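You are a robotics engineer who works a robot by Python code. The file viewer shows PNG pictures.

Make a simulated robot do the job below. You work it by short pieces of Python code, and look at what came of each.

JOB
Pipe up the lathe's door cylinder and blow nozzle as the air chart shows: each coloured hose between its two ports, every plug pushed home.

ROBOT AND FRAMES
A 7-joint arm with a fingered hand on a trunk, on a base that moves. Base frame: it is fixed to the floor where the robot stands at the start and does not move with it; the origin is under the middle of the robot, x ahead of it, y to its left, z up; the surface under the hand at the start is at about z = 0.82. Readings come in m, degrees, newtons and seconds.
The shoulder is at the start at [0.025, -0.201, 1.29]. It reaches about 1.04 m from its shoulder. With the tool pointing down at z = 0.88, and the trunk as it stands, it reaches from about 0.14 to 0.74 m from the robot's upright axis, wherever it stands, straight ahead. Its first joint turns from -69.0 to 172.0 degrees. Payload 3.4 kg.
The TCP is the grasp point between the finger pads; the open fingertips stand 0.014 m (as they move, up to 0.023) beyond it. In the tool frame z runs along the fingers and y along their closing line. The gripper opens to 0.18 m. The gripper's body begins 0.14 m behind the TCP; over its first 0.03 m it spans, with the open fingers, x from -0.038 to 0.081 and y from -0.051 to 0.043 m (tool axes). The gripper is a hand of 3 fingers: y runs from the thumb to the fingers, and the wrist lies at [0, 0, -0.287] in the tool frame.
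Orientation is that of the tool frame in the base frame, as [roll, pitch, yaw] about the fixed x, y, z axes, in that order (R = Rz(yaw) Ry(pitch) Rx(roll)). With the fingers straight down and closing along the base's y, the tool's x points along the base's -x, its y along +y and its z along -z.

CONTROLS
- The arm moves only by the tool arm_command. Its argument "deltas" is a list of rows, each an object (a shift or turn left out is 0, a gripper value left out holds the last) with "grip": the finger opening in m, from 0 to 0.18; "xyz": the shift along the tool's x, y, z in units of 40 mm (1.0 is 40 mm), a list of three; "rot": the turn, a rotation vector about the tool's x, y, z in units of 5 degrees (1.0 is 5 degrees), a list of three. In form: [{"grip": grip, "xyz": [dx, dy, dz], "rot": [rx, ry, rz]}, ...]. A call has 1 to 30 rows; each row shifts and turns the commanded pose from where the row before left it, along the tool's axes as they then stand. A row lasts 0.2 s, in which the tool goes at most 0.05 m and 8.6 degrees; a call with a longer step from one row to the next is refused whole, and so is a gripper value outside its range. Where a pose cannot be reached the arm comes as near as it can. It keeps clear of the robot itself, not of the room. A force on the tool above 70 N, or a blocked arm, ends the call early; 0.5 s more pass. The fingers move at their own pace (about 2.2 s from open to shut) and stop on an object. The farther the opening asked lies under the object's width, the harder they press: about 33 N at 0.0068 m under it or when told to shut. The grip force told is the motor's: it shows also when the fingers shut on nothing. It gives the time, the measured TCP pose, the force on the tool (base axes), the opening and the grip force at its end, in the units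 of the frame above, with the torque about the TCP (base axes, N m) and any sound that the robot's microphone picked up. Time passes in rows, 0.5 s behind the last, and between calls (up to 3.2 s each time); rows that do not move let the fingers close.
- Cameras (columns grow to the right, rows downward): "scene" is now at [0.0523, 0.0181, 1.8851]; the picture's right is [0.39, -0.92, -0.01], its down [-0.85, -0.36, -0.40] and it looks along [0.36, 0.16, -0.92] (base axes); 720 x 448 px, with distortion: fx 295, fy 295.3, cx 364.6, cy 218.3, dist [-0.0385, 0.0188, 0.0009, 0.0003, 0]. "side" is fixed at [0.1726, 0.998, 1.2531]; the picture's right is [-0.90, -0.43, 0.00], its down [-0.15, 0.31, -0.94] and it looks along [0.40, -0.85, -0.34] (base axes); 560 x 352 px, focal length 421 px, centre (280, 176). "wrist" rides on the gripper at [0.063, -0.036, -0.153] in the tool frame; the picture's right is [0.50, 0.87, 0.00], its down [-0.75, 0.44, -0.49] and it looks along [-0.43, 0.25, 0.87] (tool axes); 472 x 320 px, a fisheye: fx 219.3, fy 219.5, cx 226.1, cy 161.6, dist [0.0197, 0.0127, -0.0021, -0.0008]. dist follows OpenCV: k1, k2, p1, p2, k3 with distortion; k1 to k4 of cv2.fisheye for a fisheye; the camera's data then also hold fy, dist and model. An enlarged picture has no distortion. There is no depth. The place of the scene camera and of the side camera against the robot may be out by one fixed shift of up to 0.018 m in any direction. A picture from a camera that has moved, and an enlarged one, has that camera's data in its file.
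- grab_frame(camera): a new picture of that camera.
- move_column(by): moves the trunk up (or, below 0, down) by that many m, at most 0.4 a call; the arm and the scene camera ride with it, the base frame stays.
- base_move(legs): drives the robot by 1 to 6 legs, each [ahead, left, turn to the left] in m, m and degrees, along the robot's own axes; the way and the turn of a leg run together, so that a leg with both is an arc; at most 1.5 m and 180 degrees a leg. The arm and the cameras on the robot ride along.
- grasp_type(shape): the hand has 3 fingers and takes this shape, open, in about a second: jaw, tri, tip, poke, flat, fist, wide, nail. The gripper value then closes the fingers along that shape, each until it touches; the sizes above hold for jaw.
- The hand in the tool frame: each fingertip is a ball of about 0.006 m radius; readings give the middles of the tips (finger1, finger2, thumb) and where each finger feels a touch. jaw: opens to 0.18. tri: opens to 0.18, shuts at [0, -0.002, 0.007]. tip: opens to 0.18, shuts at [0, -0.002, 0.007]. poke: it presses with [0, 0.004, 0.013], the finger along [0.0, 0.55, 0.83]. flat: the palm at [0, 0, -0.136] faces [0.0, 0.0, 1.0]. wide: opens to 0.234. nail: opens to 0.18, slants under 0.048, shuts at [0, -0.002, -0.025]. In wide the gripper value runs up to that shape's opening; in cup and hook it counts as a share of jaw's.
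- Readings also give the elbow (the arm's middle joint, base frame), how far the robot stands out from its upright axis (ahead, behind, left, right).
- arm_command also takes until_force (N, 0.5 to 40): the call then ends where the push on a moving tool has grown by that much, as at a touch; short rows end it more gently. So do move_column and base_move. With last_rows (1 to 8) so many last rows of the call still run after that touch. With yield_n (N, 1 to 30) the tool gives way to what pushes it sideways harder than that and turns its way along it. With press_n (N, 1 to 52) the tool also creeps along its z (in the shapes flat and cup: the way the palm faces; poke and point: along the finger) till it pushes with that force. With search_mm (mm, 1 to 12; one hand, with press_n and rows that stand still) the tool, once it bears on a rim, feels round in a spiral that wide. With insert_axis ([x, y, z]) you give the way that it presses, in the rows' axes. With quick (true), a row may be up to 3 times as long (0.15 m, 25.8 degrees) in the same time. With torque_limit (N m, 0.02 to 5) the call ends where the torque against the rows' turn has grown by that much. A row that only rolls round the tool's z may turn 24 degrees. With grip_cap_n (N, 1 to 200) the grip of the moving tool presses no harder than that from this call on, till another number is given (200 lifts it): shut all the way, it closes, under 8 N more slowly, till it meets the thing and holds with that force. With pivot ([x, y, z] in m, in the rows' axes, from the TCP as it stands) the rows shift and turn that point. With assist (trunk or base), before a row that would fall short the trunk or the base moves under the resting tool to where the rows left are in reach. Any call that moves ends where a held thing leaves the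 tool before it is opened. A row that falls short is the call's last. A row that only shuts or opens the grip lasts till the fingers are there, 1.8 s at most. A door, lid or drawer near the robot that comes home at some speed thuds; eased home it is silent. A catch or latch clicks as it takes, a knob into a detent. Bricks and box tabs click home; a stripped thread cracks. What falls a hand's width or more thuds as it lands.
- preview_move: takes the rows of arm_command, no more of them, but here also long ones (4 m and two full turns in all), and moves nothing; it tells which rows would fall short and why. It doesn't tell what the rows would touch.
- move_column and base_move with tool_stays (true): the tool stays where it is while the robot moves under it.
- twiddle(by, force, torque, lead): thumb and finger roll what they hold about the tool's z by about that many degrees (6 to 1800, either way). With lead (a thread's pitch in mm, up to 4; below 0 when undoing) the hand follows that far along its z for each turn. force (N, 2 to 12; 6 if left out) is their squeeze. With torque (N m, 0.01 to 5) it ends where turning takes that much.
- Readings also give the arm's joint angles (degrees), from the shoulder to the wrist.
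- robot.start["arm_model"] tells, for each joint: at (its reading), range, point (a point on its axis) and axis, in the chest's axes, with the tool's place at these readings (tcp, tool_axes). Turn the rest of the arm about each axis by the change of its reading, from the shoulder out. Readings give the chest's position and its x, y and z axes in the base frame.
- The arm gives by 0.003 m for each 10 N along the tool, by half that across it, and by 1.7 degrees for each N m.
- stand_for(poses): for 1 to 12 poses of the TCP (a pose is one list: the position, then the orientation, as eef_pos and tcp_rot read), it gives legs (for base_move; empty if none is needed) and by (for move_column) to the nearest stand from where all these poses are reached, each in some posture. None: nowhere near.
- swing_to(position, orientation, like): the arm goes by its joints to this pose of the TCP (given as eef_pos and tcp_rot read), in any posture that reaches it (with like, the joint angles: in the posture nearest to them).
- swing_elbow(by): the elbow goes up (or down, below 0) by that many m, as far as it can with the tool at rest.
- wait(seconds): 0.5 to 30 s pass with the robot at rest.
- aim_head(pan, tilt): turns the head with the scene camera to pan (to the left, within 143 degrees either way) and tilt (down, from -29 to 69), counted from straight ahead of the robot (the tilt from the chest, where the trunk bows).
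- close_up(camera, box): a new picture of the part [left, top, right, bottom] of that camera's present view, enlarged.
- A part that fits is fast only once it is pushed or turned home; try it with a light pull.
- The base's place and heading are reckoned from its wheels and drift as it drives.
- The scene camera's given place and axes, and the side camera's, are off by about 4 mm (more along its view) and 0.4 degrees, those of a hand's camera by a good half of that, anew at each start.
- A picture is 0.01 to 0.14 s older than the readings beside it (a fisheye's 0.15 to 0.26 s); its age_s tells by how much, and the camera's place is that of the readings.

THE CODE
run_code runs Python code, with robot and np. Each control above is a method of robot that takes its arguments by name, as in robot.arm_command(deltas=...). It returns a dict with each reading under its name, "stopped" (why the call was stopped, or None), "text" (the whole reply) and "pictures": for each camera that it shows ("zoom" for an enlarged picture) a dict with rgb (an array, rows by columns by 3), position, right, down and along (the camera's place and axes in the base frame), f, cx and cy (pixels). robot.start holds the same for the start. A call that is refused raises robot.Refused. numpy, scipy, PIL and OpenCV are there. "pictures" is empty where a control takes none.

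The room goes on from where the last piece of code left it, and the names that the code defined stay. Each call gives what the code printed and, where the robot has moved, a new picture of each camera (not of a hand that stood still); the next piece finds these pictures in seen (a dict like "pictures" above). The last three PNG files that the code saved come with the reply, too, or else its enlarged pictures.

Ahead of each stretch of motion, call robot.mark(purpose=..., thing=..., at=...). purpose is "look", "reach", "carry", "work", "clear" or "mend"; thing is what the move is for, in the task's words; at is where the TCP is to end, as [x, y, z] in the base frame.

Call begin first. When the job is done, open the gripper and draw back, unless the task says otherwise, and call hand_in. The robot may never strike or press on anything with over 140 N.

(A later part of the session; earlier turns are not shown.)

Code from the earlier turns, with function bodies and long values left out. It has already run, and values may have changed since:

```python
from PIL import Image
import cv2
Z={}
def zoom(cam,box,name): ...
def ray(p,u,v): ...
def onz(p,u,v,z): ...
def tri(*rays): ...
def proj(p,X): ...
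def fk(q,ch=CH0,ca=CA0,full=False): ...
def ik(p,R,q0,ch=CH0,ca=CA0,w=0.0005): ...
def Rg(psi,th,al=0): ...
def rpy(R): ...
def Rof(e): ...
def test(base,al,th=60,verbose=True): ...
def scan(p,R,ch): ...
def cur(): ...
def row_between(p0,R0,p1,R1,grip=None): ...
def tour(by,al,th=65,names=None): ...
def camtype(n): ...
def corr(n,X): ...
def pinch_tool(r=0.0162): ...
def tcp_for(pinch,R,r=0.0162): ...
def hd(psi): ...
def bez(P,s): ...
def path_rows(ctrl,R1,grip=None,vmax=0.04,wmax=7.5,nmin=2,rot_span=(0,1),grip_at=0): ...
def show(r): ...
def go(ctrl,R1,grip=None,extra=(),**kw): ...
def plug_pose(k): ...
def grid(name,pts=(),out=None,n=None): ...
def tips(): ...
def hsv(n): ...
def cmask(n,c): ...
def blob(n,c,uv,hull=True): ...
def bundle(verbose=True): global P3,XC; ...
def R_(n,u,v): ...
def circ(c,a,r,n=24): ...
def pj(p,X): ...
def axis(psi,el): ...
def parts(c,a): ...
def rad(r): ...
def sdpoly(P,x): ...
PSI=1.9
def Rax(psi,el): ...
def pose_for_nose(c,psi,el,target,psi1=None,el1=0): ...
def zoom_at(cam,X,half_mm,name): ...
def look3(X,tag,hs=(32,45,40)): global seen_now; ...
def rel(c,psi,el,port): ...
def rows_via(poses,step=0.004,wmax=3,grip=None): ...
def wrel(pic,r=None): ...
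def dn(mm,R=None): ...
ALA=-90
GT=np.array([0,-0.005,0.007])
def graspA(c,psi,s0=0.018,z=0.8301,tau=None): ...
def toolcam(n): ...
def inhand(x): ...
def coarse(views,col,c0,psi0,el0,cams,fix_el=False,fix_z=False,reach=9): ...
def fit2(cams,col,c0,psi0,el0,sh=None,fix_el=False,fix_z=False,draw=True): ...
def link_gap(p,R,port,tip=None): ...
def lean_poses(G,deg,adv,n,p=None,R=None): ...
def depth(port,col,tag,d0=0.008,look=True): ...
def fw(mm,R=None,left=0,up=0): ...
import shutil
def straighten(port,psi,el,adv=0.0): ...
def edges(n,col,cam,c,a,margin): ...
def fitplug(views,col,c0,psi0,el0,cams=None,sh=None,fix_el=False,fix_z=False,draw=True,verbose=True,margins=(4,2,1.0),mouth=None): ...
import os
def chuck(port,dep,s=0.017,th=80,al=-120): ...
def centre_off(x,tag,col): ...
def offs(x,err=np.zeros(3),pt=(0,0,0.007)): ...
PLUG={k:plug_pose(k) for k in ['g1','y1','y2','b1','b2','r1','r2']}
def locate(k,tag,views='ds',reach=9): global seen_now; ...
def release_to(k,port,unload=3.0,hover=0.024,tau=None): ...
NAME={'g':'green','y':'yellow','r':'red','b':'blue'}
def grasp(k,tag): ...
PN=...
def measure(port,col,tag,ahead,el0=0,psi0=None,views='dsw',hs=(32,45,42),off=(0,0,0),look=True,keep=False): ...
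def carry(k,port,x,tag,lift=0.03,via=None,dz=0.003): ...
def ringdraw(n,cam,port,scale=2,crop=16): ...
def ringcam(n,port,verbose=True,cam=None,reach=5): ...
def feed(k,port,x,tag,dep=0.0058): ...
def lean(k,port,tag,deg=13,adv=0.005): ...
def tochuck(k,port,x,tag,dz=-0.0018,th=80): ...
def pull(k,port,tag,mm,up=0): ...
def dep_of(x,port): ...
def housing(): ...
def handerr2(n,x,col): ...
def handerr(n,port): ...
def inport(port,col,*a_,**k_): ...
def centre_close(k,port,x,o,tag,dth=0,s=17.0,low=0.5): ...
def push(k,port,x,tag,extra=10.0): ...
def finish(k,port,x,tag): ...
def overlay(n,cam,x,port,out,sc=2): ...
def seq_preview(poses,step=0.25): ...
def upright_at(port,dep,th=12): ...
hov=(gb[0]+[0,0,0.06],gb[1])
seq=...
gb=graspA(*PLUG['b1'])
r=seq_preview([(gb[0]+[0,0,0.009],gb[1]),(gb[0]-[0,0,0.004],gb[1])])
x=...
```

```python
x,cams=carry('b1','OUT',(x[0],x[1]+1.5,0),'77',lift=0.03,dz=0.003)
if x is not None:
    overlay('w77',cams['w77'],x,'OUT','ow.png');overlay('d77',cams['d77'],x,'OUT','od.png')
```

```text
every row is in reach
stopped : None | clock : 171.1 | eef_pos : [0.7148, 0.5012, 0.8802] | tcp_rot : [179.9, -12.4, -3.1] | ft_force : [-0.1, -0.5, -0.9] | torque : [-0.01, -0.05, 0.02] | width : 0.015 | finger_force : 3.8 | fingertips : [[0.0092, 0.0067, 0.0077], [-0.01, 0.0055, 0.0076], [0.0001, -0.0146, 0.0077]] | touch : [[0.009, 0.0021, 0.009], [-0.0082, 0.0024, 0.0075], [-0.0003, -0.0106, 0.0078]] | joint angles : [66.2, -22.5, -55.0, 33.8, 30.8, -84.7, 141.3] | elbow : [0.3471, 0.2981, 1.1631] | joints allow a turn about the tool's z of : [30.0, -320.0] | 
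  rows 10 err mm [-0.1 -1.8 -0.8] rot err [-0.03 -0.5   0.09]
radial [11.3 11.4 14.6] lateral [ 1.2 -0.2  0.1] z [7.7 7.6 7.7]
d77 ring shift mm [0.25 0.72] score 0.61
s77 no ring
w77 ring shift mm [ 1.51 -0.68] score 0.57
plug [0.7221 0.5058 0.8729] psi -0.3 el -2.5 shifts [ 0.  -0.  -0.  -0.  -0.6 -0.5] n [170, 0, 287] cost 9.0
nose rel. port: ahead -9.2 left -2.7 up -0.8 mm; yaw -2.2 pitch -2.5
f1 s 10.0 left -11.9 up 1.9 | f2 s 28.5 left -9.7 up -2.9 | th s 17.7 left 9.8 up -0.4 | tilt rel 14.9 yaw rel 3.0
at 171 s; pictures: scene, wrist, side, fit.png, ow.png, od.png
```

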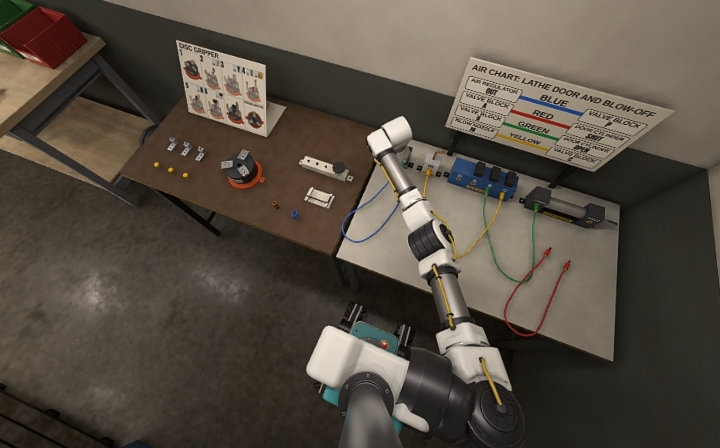

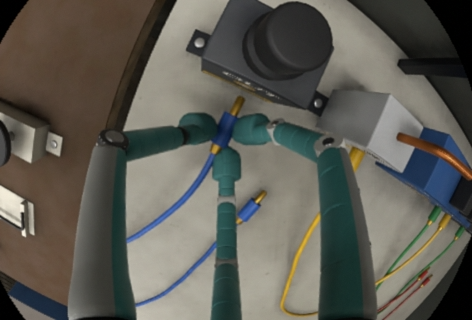

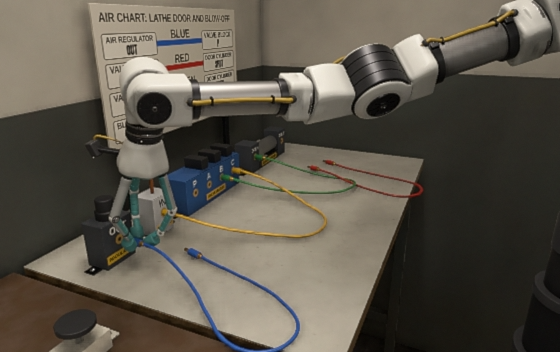

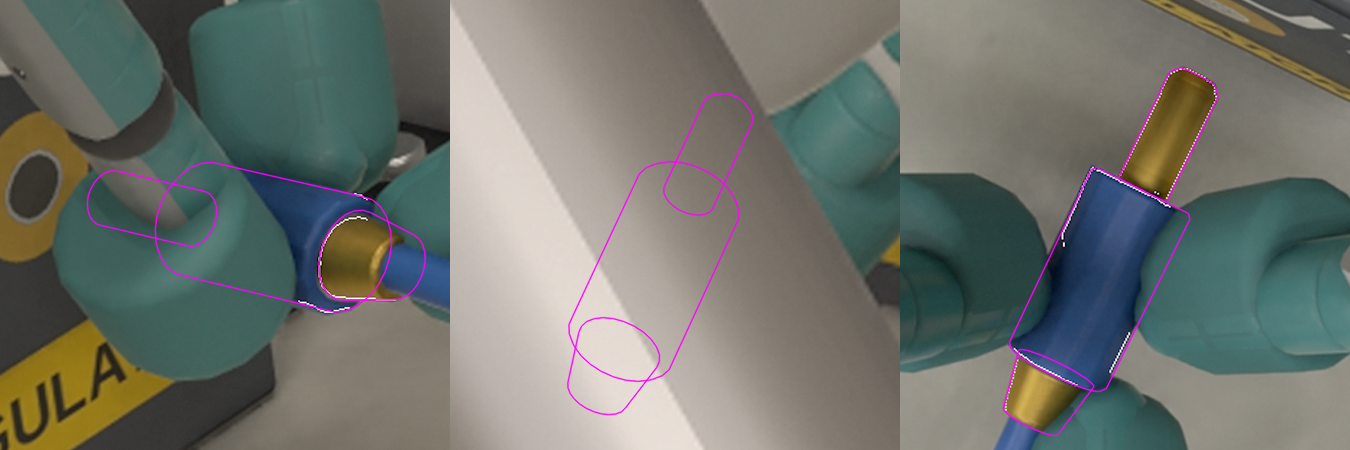

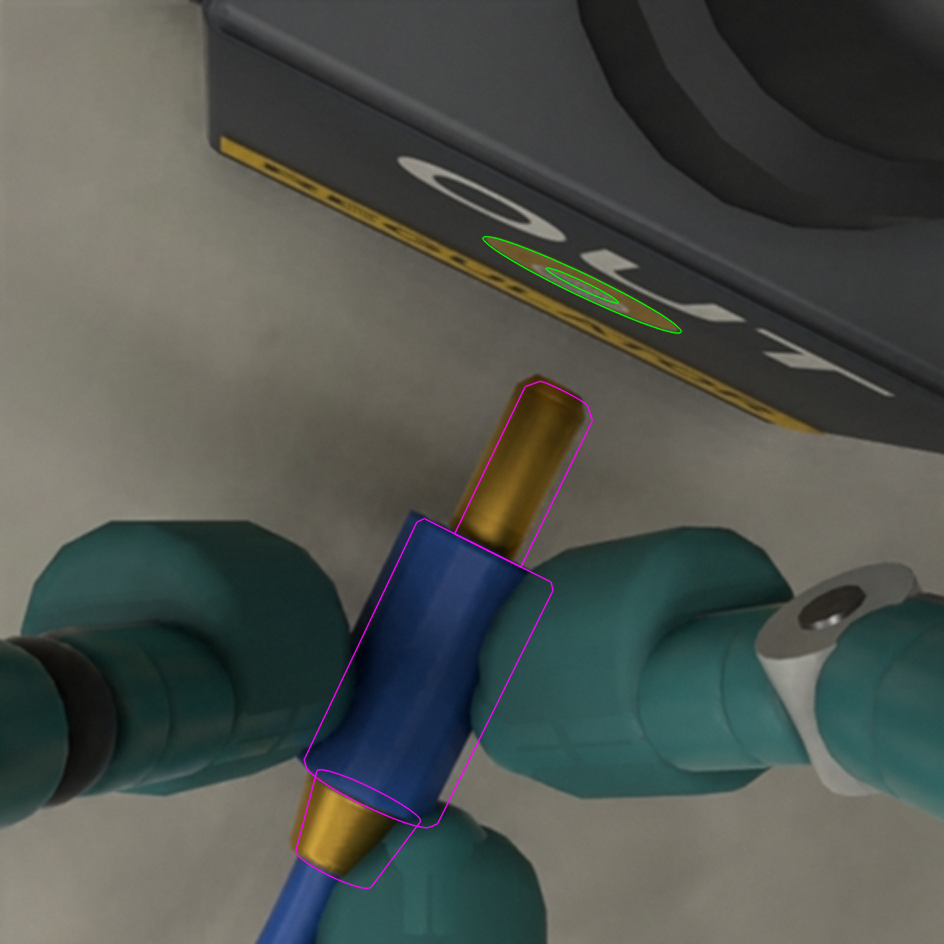

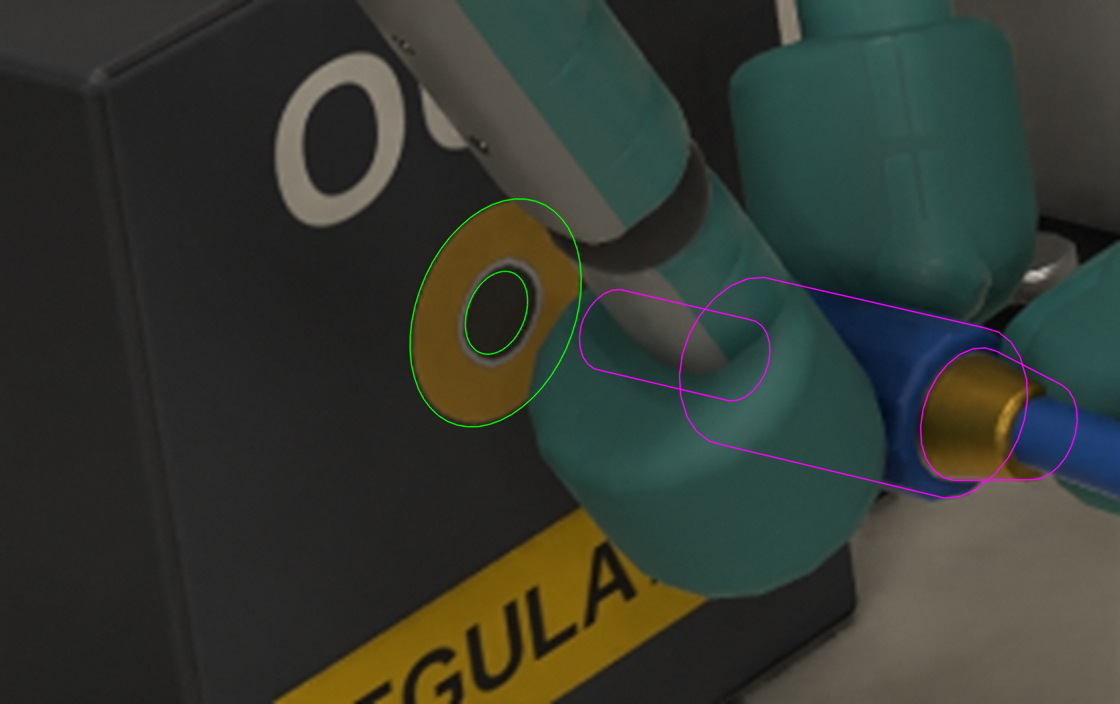

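```python
cd=dict(cams['d77']);cd['cx']+=1.8;cd['cy']-=0.3
cs={'d77':cd,'w77':cams['w77']}
x2=fitplug(list(cs),'b',*x,cams=cs,sh={'d77':0.5,'w77':0.1},margins=(2,1.5,1.0));rel(*x2,'OUT');inhand(x2)
def cropov(n,cam,xs,box,sc=4,g=0.7):
    im=Z[n]['rgb'].astype(float);l,t,r_,b=box
    crop=np.clip((im[t:b,l:r_]/255)**g*255*1.2,0,255).astype(np.uint8)
    big=cv2.resize(crop,None,fx=sc,fy=sc,interpolation=cv2.INTER_CUBIC).copy();raw=big.copy()
    for x,col in zip(xs,[(255,0,255),(0,255,0),(255,255,0)]):
        for P in parts(x[0],axis(x[1],x[2])):
            h=cv2.convexHull(np.round((pj(cam,P)-[l,t]+0.5)*sc*8).astype(np.int32));cv2.polylines(big,[h],True,col,1,cv2.LINE_AA,3)
    Image.fromarray(np.r_[raw,big]).save('od.png')
cropov('d77',cd,[x2],(380,125,560,265),sc=5)
```

```text
plug [0.7223 0.5065 0.8728] psi -0.2 el -2.4 shifts [ 0.3 -0.4 -0.  -0. ] n [170, 287] cost 9.1
nose rel. port: ahead -8.9 left -2.0 up -0.9 mm; yaw -2.1 pitch -2.4
f1 s 10.2 left -12.6 up 2.0 | f2 s 28.7 left -10.4 up -2.8 | th s 17.9 left 9.2 up -0.3 | tilt rel 14.8 yaw rel 3.0
at 171 s; pictures: fit.png, od.png
```

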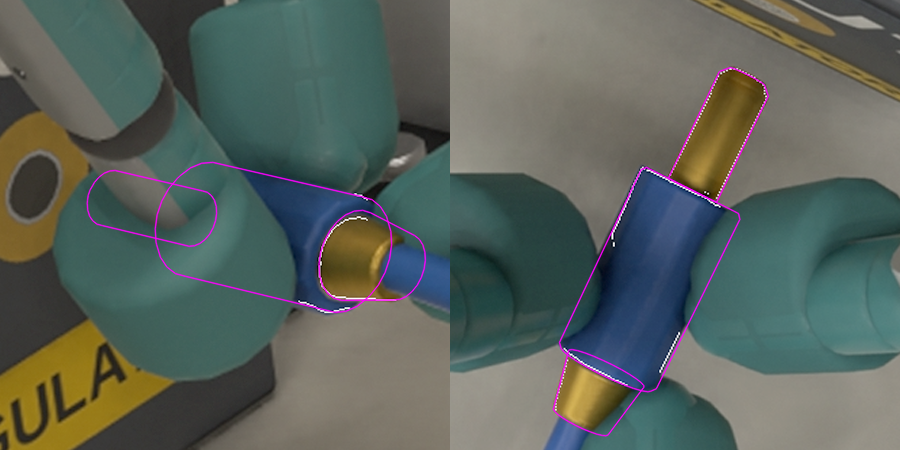

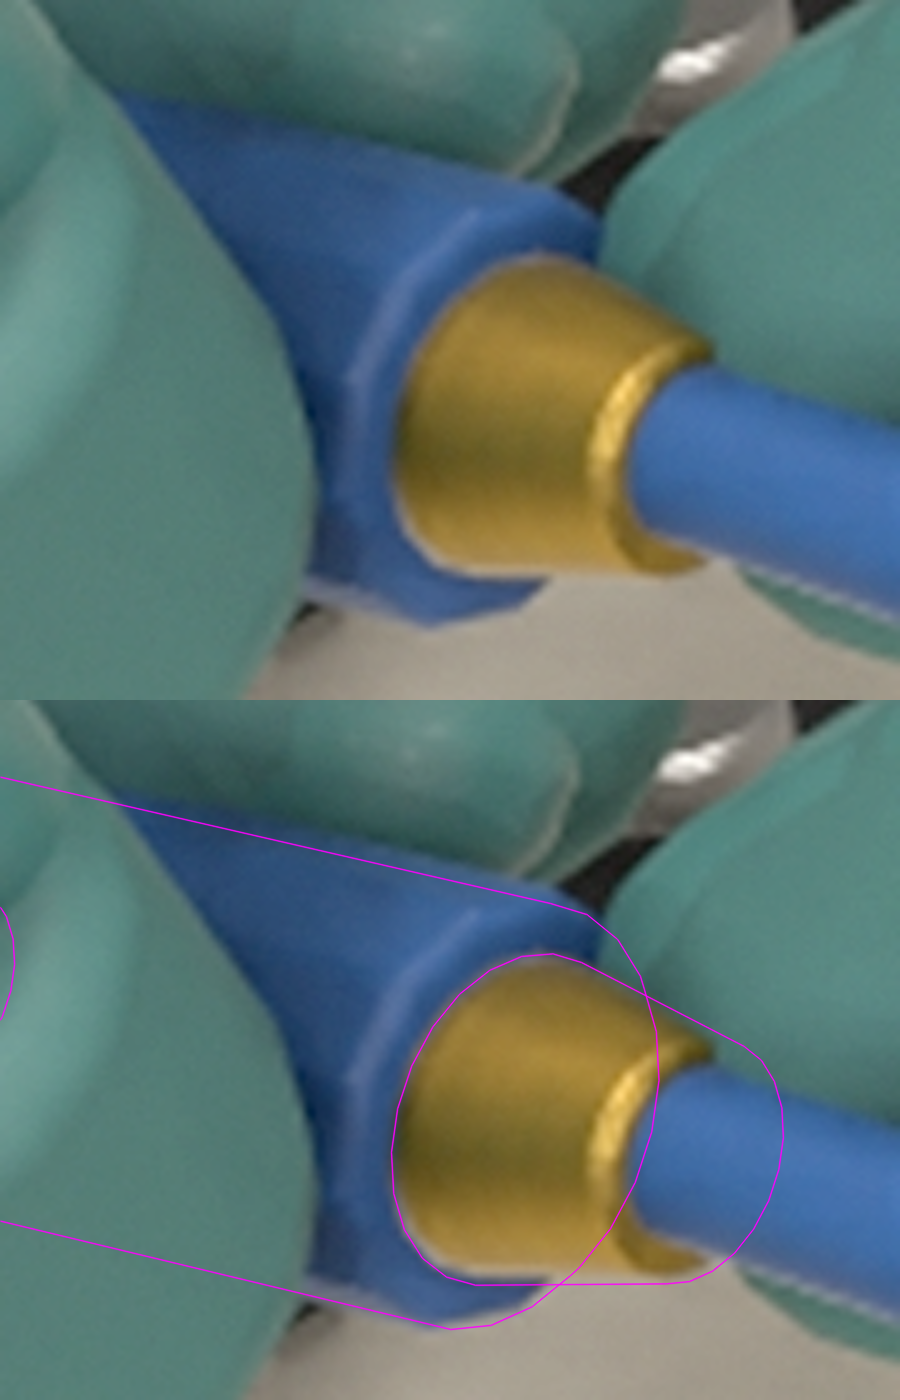

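```python
x=(x2[0]+np.array([0.0001,0.0001,0.0004]),x2[1],-1.8);rel(*x,'OUT')
g1,R1=pose_for_nose(*x,P3['OUT']+0.006*hd(PSI));t=seq_preview([(g1,R1)])['text'];print(t[:200])
if 'every row' in t: x=feed('b1','OUT',x,'78',dep=0.0056)
```

```text
nose rel. port: ahead -8.8 left -1.9 up -0.2 mm; yaw -2.1 pitch -1.8
every row is in reach
fingertips at the last pose, as now bent (base frame): [[0.741, 0.495, 0.876], [0.723, 0.496, 0.871], [0.733, 0.517, 0.873]]
stopped : stopped in row 9: the force on the tool changed by as much as was asked; the commanded pose now lies on the row's line, as far along as the tool got | clock : 173.3 | eef_pos : [0.7281, 0.5021, 0.8802] | tcp_rot : [180.0, -14.0, -1.2] | ft_force : [-2.6, -0.7, 0.1] | mean force : [-4.98, 0.17, -0.38] | torque : [0.0, -0.02, 0.01] | width : 0.0155 | finger_force : 5.7 | fingertips : [[0.009, 0.0068, 0.0065], [-0.01, 0.0055, 0.0076], [0.0001, -0.0146, 0.0077]] | touch : [[0.009, 0.0032, 0.0101], [-0.0074, 0.0014, 0.0081], [-0.0003, -0.011, 0.0076]] | joint angles : [68.9, -22.5, -61.0, 30.3, 37.1, -80.3, 139.9] | elbow : [0.3536, 0.3013, 1.1736] | joints allow a turn about the tool's z of : [30.0, -320.0] | stopped in row 9 : the force on the tool changed by as much as was asked; the commanded pose now lies on the row's line, as far along as the tool got | 
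radial [11.2 11.4 14.6] lateral [ 1.4 -0.2  0.1] z [6.5 7.6 7.7]
gaps [15.6, 1.3, 0.4]
nose rel. port: ahead 4.0 left -0.1 up -0.0 mm; yaw -0.8 pitch 1.6
f1 s 10.0 left -13.1 up 4.3 | f2 s 28.3 left -11.1 up -0.8 | th s 17.6 left 8.6 up 1.2 | tilt rel 12.4 yaw rel 2.4
at 173 s; pictures: scene, wrist, side, fit.png
```

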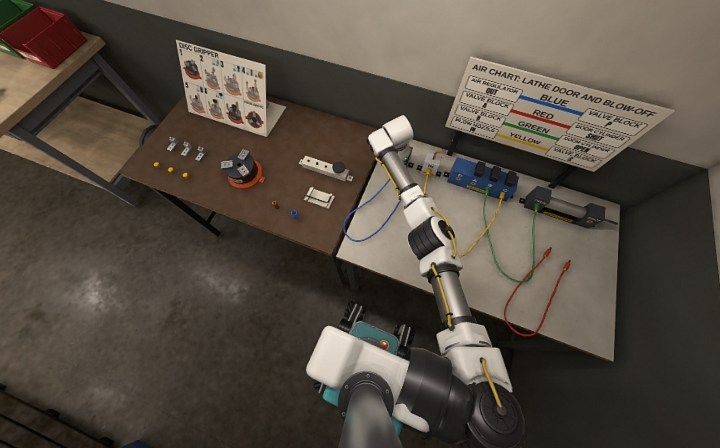

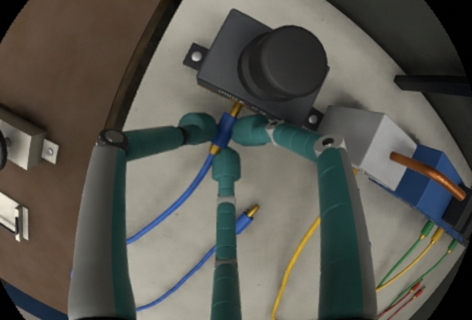

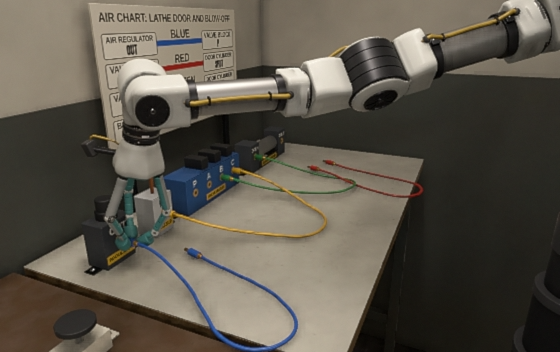

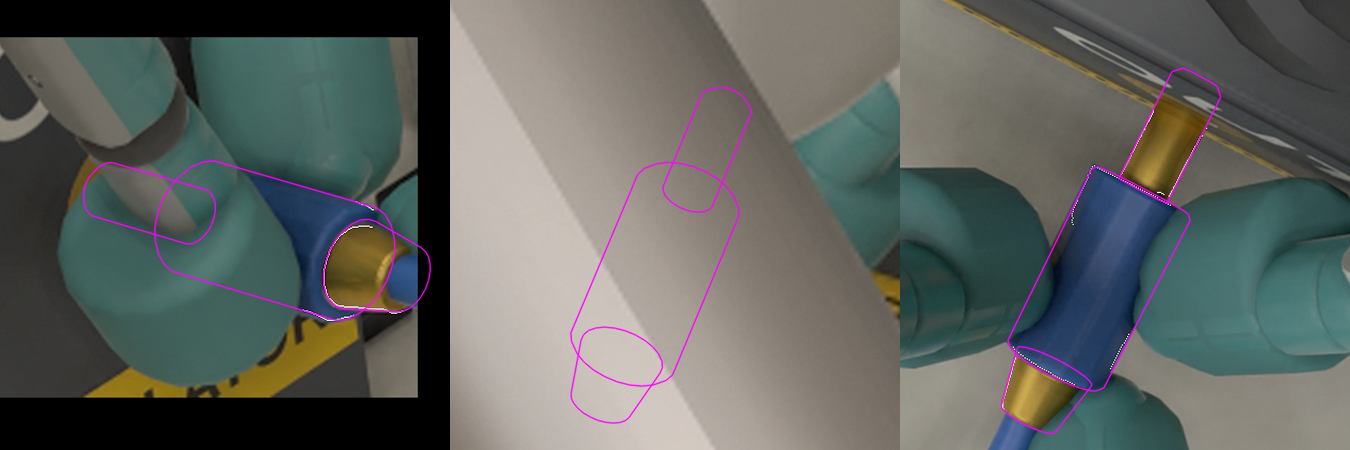

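```python
def lean(k,port,tag,deg=13,adv=0.005,dz=-0.0005,lim=5.5):
    p,R=cur();G=p+R@np.array([0.0,-0.005,0.0068])
    ps=lean_poses(G,deg,adv,5);ps=[(q+[0,0,dz/5*(i+1)],Q) for i,(q,Q) in enumerate(ps)]
    robot.mark(purpose='work',thing=NAME[k[0]]+' hose plug into '+PN[port],at=[float(v) for v in ps[-1][0]])
    r=robot.arm_command(deltas=rows_via(ps,step=0.004)+[{'xyz':[0,0,0]}]*2,until_force=lim);show(r);print(rad(r))
    p,R=cur();print('gaps',link_gap(p,R,port))
    return inport(port,k[0],tag,0.008,0)
x=lean('b1','OUT','79',deg=13,adv=0.0055,dz=0.0003)
```

```text
stopped : None | clock : 174.9 | eef_pos : [0.7318, 0.5007, 0.8807] | tcp_rot : [-179.1, -26.5, -1.6] | ft_force : [-2.8, -0.2, -1.2] | mean force : [-3.19, -0.67, -0.84] | torque : [0.0, 0.04, -0.06] | width : 0.0152 | finger_force : 5.5 | fingertips : [[0.009, 0.0063, 0.0068], [-0.01, 0.0055, 0.0076], [0.001, -0.014, 0.0066]] | touch : [[0.0096, 0.0018, 0.0134], [-0.0076, 0.003, 0.0078], [0.0003, -0.0105, 0.0083]] | joint angles : [58.2, -13.1, -63.8, 55.4, 22.0, -81.5, 150.5] | elbow : [0.3469, 0.244, 1.1027] | joints allow a turn about the tool's z of : [30.0, -350.0] | 
radial [10.9 11.4 14. ] lateral [ 1.  -0.2  1. ] z [6.8 7.6 6.6]
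gaps [11.1, 4.4, 6.5]
nose rel. port: ahead 8.1 left 0.1 up 0.2 mm; yaw 1.1 pitch 2.2
f1 s 9.9 left -13.4 up 6.9 | f2 s 26.8 left -11.3 up -1.7 | th s 15.8 left 7.4 up 4.0 | tilt rel 24.3 yaw rel 4.6
at 175 s; pictures: scene, wrist, side, fit.png
```

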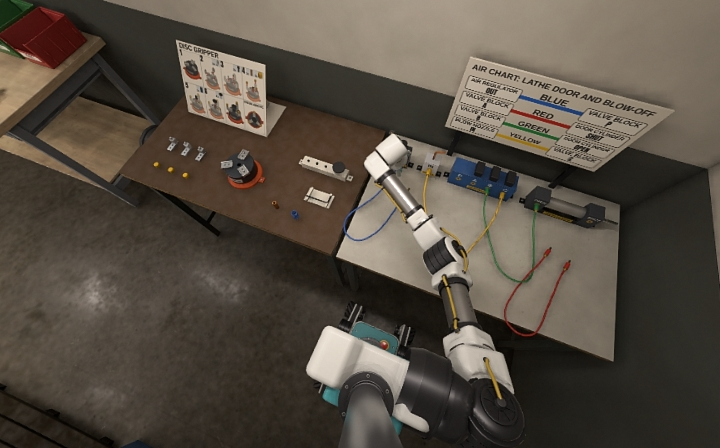

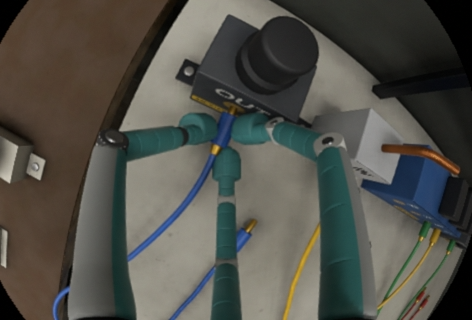

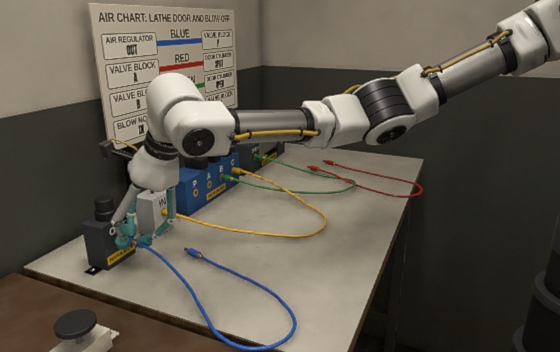

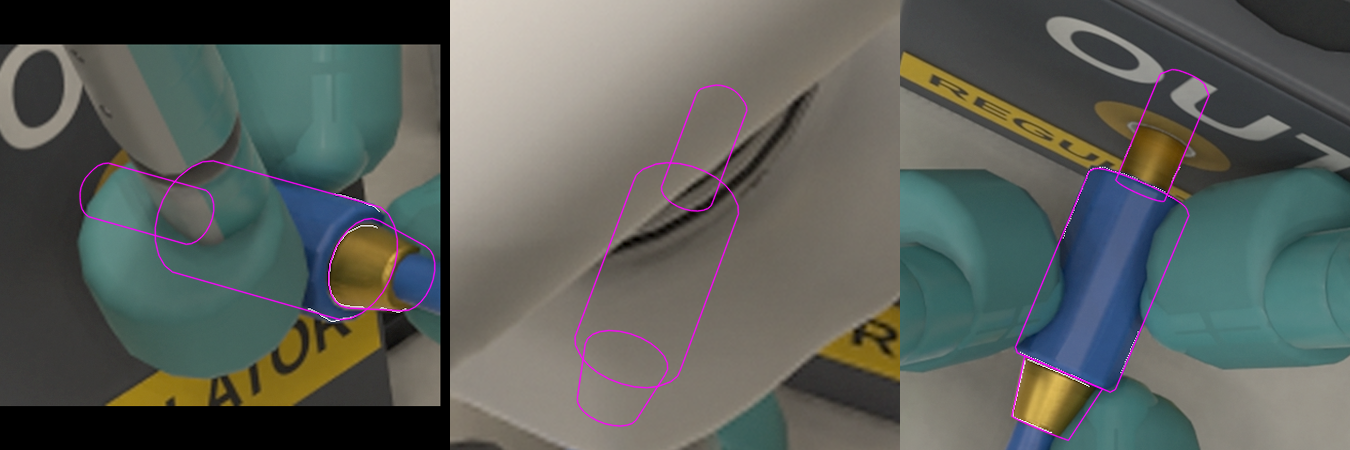

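```python
x,o=tochuck('b1','OUT',x,'80',dz=-0.0033,th=77.5);housing()
```

```text
every row is in reach
stopped : None | clock : 178.7 | eef_pos : [0.729, 0.51, 0.8698] | tcp_rot : [113.2, -57.5, 72.0] | ft_force : [0.4, 0.0, -0.9] | torque : [-0.01, 0.01, 0.01] | width : 0.0325 | finger_force : 0.1 | fingertips : [[0.0195, 0.0115, 0.0069], [-0.0189, 0.0105, 0.0073], [0.0003, -0.0236, 0.0072]] | joint angles : [43.8, -4.2, -87.6, 56.3, -40.0, -63.2, 165.8] | elbow : [0.289, 0.1906, 1.01] | joints allow a turn about the tool's z of : [10.0, -360.0] | 
radial [22.6 21.6 23.6] lateral [ 0.2 -0.4  0.3] z [6.9 7.3 7.2]
nose rel. port: ahead 8.7 left 0.0 up 0.8 mm; yaw 0.9 pitch 4.6
f1 s 10.7 left 2.7 up 19.5 | f2 s 20.3 left -15.7 up -12.8 | th s 20.0 left 23.4 up -13.5 | tilt rel 73.2 yaw rel -27.1
hand err [ 0.5043 -0.3086  1.2794] centre s,left,up [16.5597  2.5259 -1.0115]
wrist z 0.931, housing lowest >= 0.840
at 179 s; pictures: scene, wrist, side, fit.png
```

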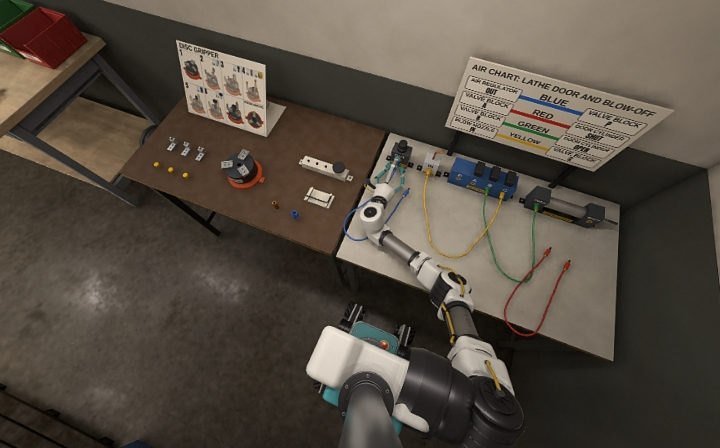

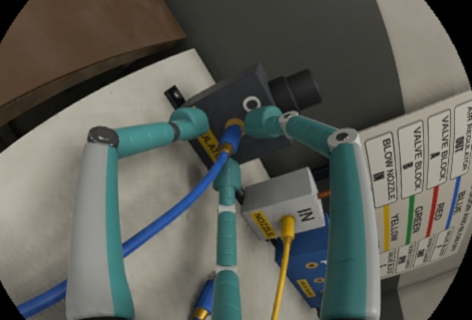

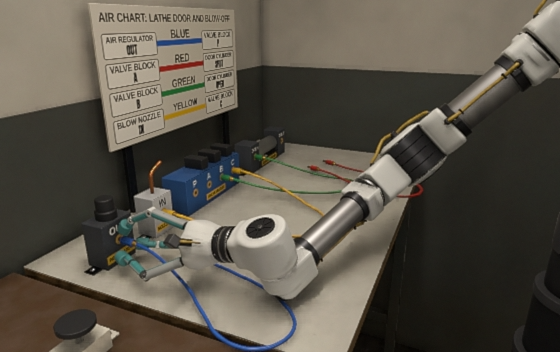

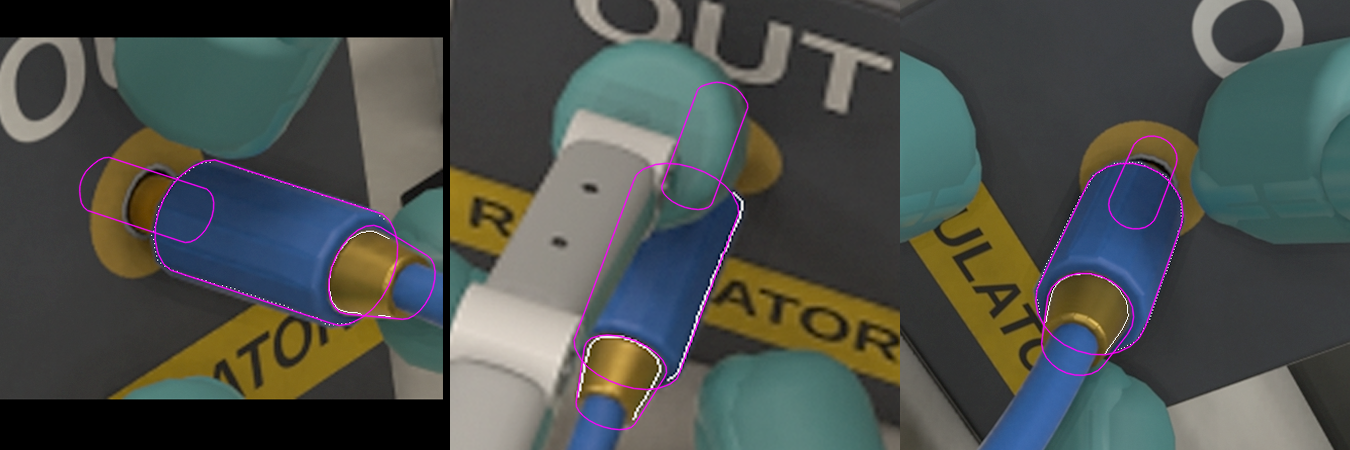

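```python
o2=np.array(o)+[0,0.6,0]
x=centre_close('b1','OUT',x,o2,'81')
```

```text
stopped : None | clock : 180.4 | eef_pos : [0.7269, 0.5057, 0.8699] | tcp_rot : [113.1, -57.6, 72.1] | ft_force : [0.0, -1.8, 0.5] | mean force : [0.23, -0.49, 0.63] | torque : [0.02, -0.04, -0.06] | width : 0.022 | finger_force : 21.7 | fingertips : [[0.0089, 0.0054, 0.0044], [-0.0089, 0.0073, 0.0051], [0.0004, -0.0109, 0.0044]] | touch : [[0.0072, 0.0043, 0.0043], [-0.006, 0.0043, 0.0046], [0.0003, -0.0083, 0.0041]] | joint angles : [43.6, -3.6, -87.5, 57.1, -40.2, -63.5, 165.7] | elbow : [0.2897, 0.1841, 1.0082] | joints allow a turn about the tool's z of : [10.0, -360.0] | 
radial [10.4 11.4 10.9] lateral [0.2 1.9 0.4] z [4.4 5.1 4.4]
nose rel. port: ahead 8.3 left 0.2 up 1.1 mm; yaw -1.2 pitch 4.8
f1 s 18.4 left -2.9 up 8.5 | f2 s 21.7 left -13.6 up -5.5 | th s 23.1 left 6.8 up -6.4 | tilt rel 73.0 yaw rel -34.4
at 180 s; pictures: scene, wrist, side, fit.png
```

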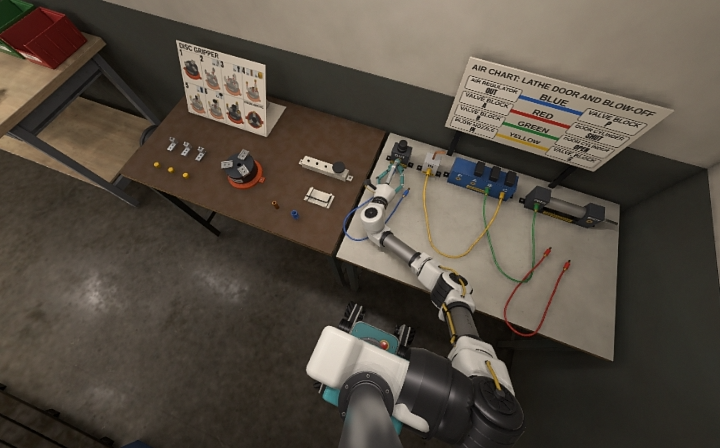

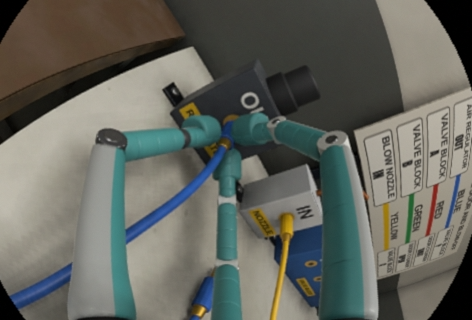

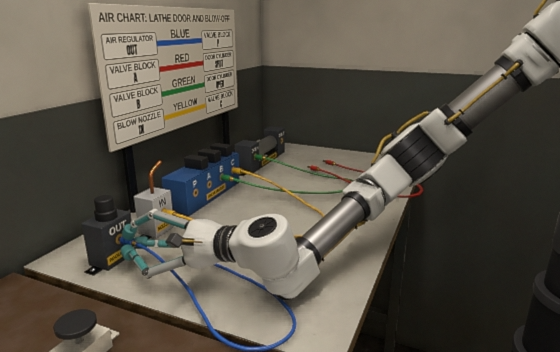

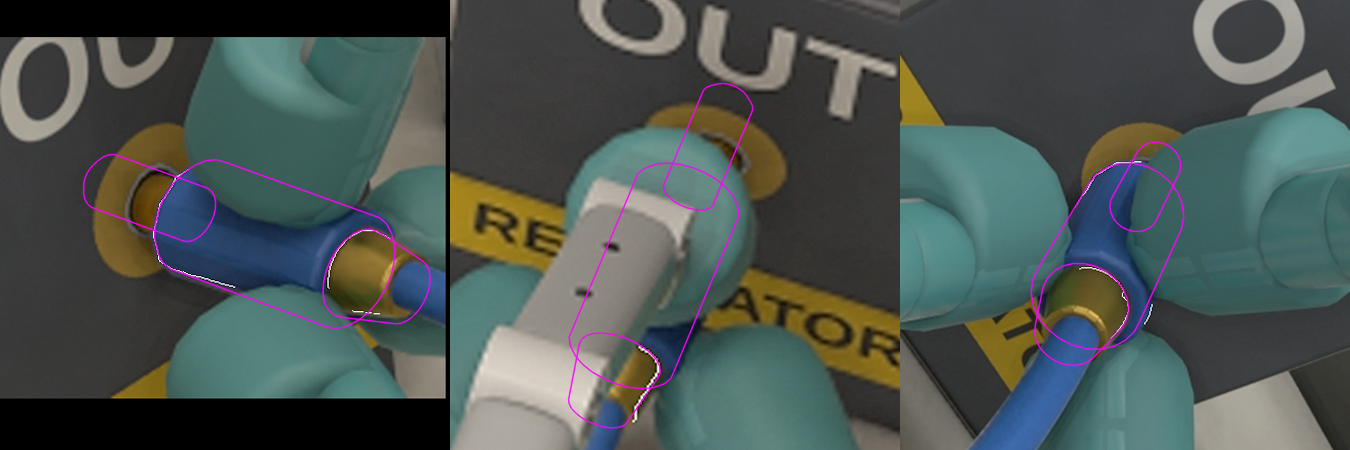

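```python
x=(x[0],PSI-0.3,4.0)
x=finish('b1','OUT',x,'82')
```

```text
stopped : None | clock : 183.0 | eef_pos : [0.7375, 0.5075, 0.8705] | tcp_rot : [113.3, -57.5, 72.0] | ft_force : [-17.1, -4.6, 4.1] | mean force : [-17.76, -3.46, 3.14] | torque : [0.0, 0.0, -0.04] | width : 0.0233 | finger_force : 22.4 | fingertips : [[0.0072, 0.0071, 0.0027], [-0.0112, 0.0053, 0.0047], [0.0001, -0.0102, 0.0036]] | touch : [[0.0047, 0.0047, 0.004], [-0.0075, 0.0029, 0.0043], [-0.0008, -0.0071, 0.003]] | joint angles : [44.3, -4.9, -87.1, 54.0, -40.0, -61.5, 166.2] | elbow : [0.2858, 0.1922, 1.0146] | joints allow a turn about the tool's z of : [10.0, -360.0] | heard : snap | 
radial [ 9.8 12.3 10.2] lateral [ 2.5 -1.   0.1] z [2.7 4.7 3.6]
nose rel. port: ahead 15.7 left -0.0 up 0.9 mm; yaw -0.8 pitch 4.6
f1 s 17.0 left -3.3 up 8.8 | f2 s 19.8 left -11.1 up -7.9 | th s 20.6 left 8.0 up -5.7 | tilt rel 73.1 yaw rel -33.3
stopped : None | clock : 184.5 | eef_pos : [0.7343, 0.507, 0.8712] | tcp_rot : [113.3, -57.5, 72.0] | ft_force : [4.4, 1.9, 1.6] | mean force : [3.15, 1.3, 1.03] | torque : [-0.03, -0.04, 0.02] | width : 0.0231 | finger_force : 21.5 | fingertips : [[0.0072, 0.0071, 0.0043], [-0.0099, 0.0045, 0.0056], [-0.0001, -0.0107, 0.004]] | touch : [[0.005, 0.0042, 0.0048], [-0.0077, 0.0033, 0.0041], [0.0004, -0.0084, 0.0035]] | joint angles : [43.9, -4.0, -86.7, 55.9, -40.4, -62.3, 165.5] | elbow : [0.2902, 0.1861, 1.0104] | joints allow a turn about the tool's z of : [10.0, -360.0] | 
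radial [ 9.8 10.8 10.7] lateral [ 2.5 -1.1 -0.1] z [4.3 5.6 4. ]
nose rel. port: ahead 15.6 left 0.3 up 0.8 mm; yaw 0.7 pitch 4.2
f1 s 18.7 left -3.2 up 9.1 | f2 s 22.0 left -9.5 up -6.7 | th s 23.1 left 8.5 up -5.5 | tilt rel 73.5 yaw rel -28.1
at 185 s; pictures: scene, wrist, side, fit0.png, fit.png
```

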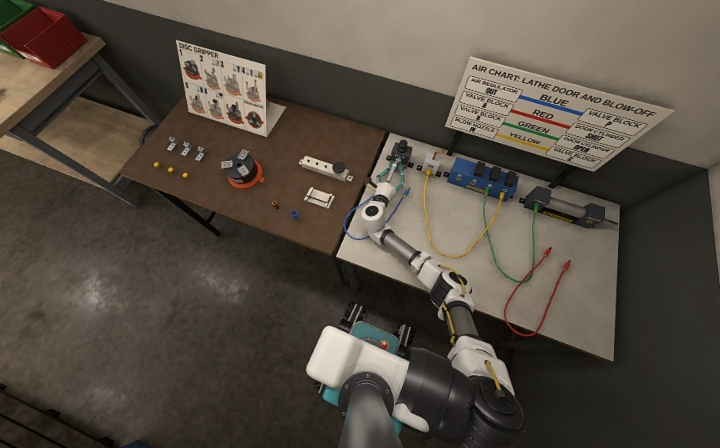

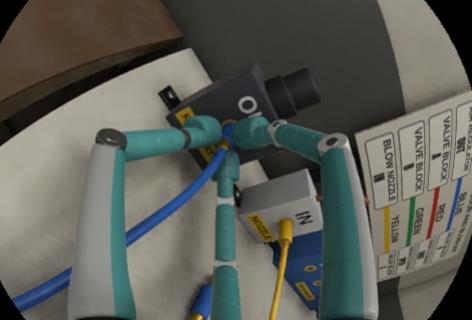

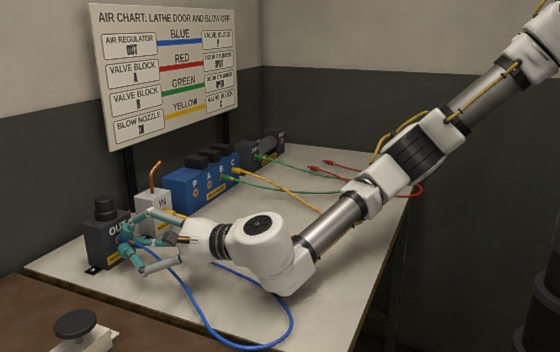

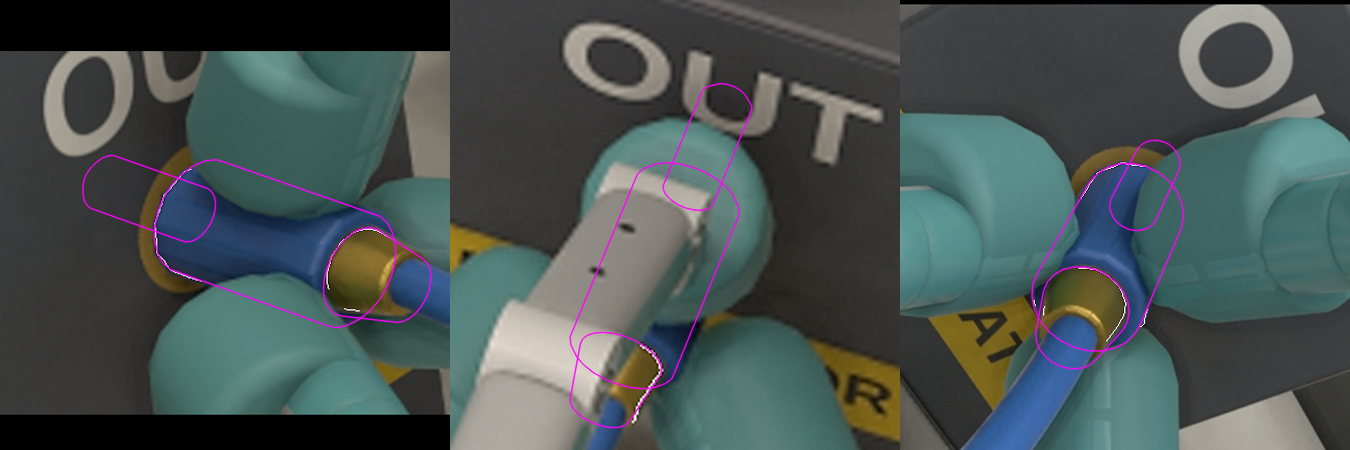

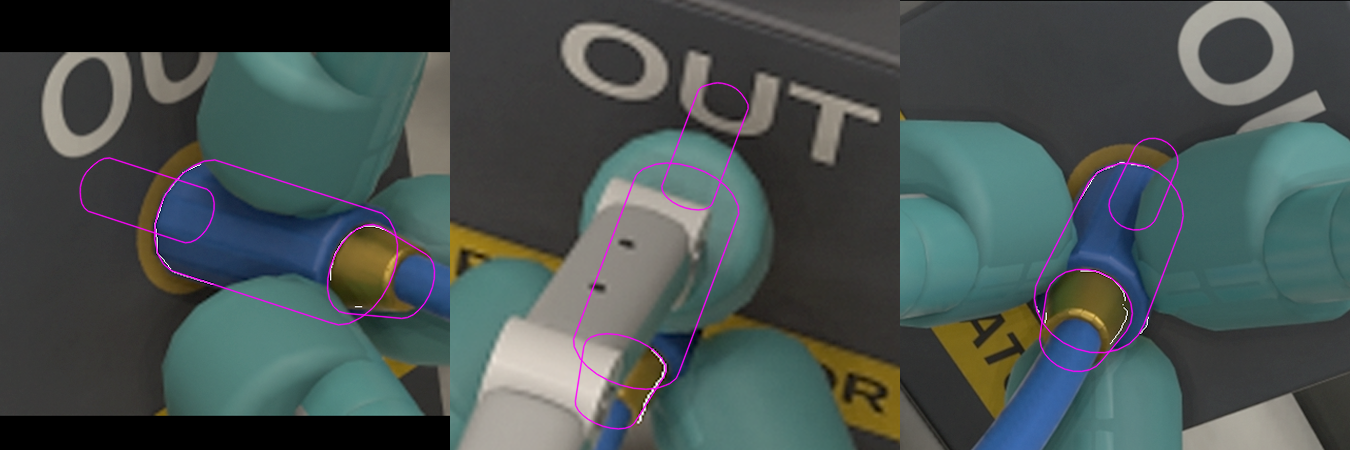

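```python
x=pull('b1','OUT','83',2.2);shutil.copy('fit.png','fit0.png')
zoom('side',[172,240,212,265],'dq');zoom('scene',[386,178,426,203],'sq');os.remove('dq.png')
```

```text
stopped : None | clock : 186.0 | eef_pos : [0.7356, 0.5056, 0.8708] | tcp_rot : [113.1, -57.6, 72.1] | ft_force : [9.0, 2.7, 1.5] | mean force : [9.01, 2.14, 1.73] | torque : [0.02, -0.01, 0.06] | width : 0.0227 | finger_force : 22.1 | fingertips : [[0.0072, 0.0071, 0.0043], [-0.0099, 0.0045, 0.0056], [-0.0001, -0.0107, 0.004]] | touch : [[0.0048, 0.0047, 0.0053], [-0.0076, 0.0029, 0.0037], [0.0003, -0.0072, 0.0037]] | joint angles : [43.7, -3.9, -86.6, 56.2, -40.7, -62.5, 165.5] | elbow : [0.2882, 0.186, 1.0108] | joints allow a turn about the tool's z of : [10.0, -360.0] | 
radial [ 9.8 10.8 10.7] lateral [ 2.5 -1.1 -0.1] z [4.3 5.6 4. ]
nose rel. port: ahead 15.1 left 0.1 up 1.2 mm; yaw 1.8 pitch 3.6
f1 s 17.2 left -3.8 up 7.9 | f2 s 20.5 left -10.2 up -7.9 | th s 21.2 left 7.9 up -6.7 | tilt rel 74.2 yaw rel -23.8
at 186 s; pictures: scene, wrist, side, fit.png, fit0.png, sq.png
```

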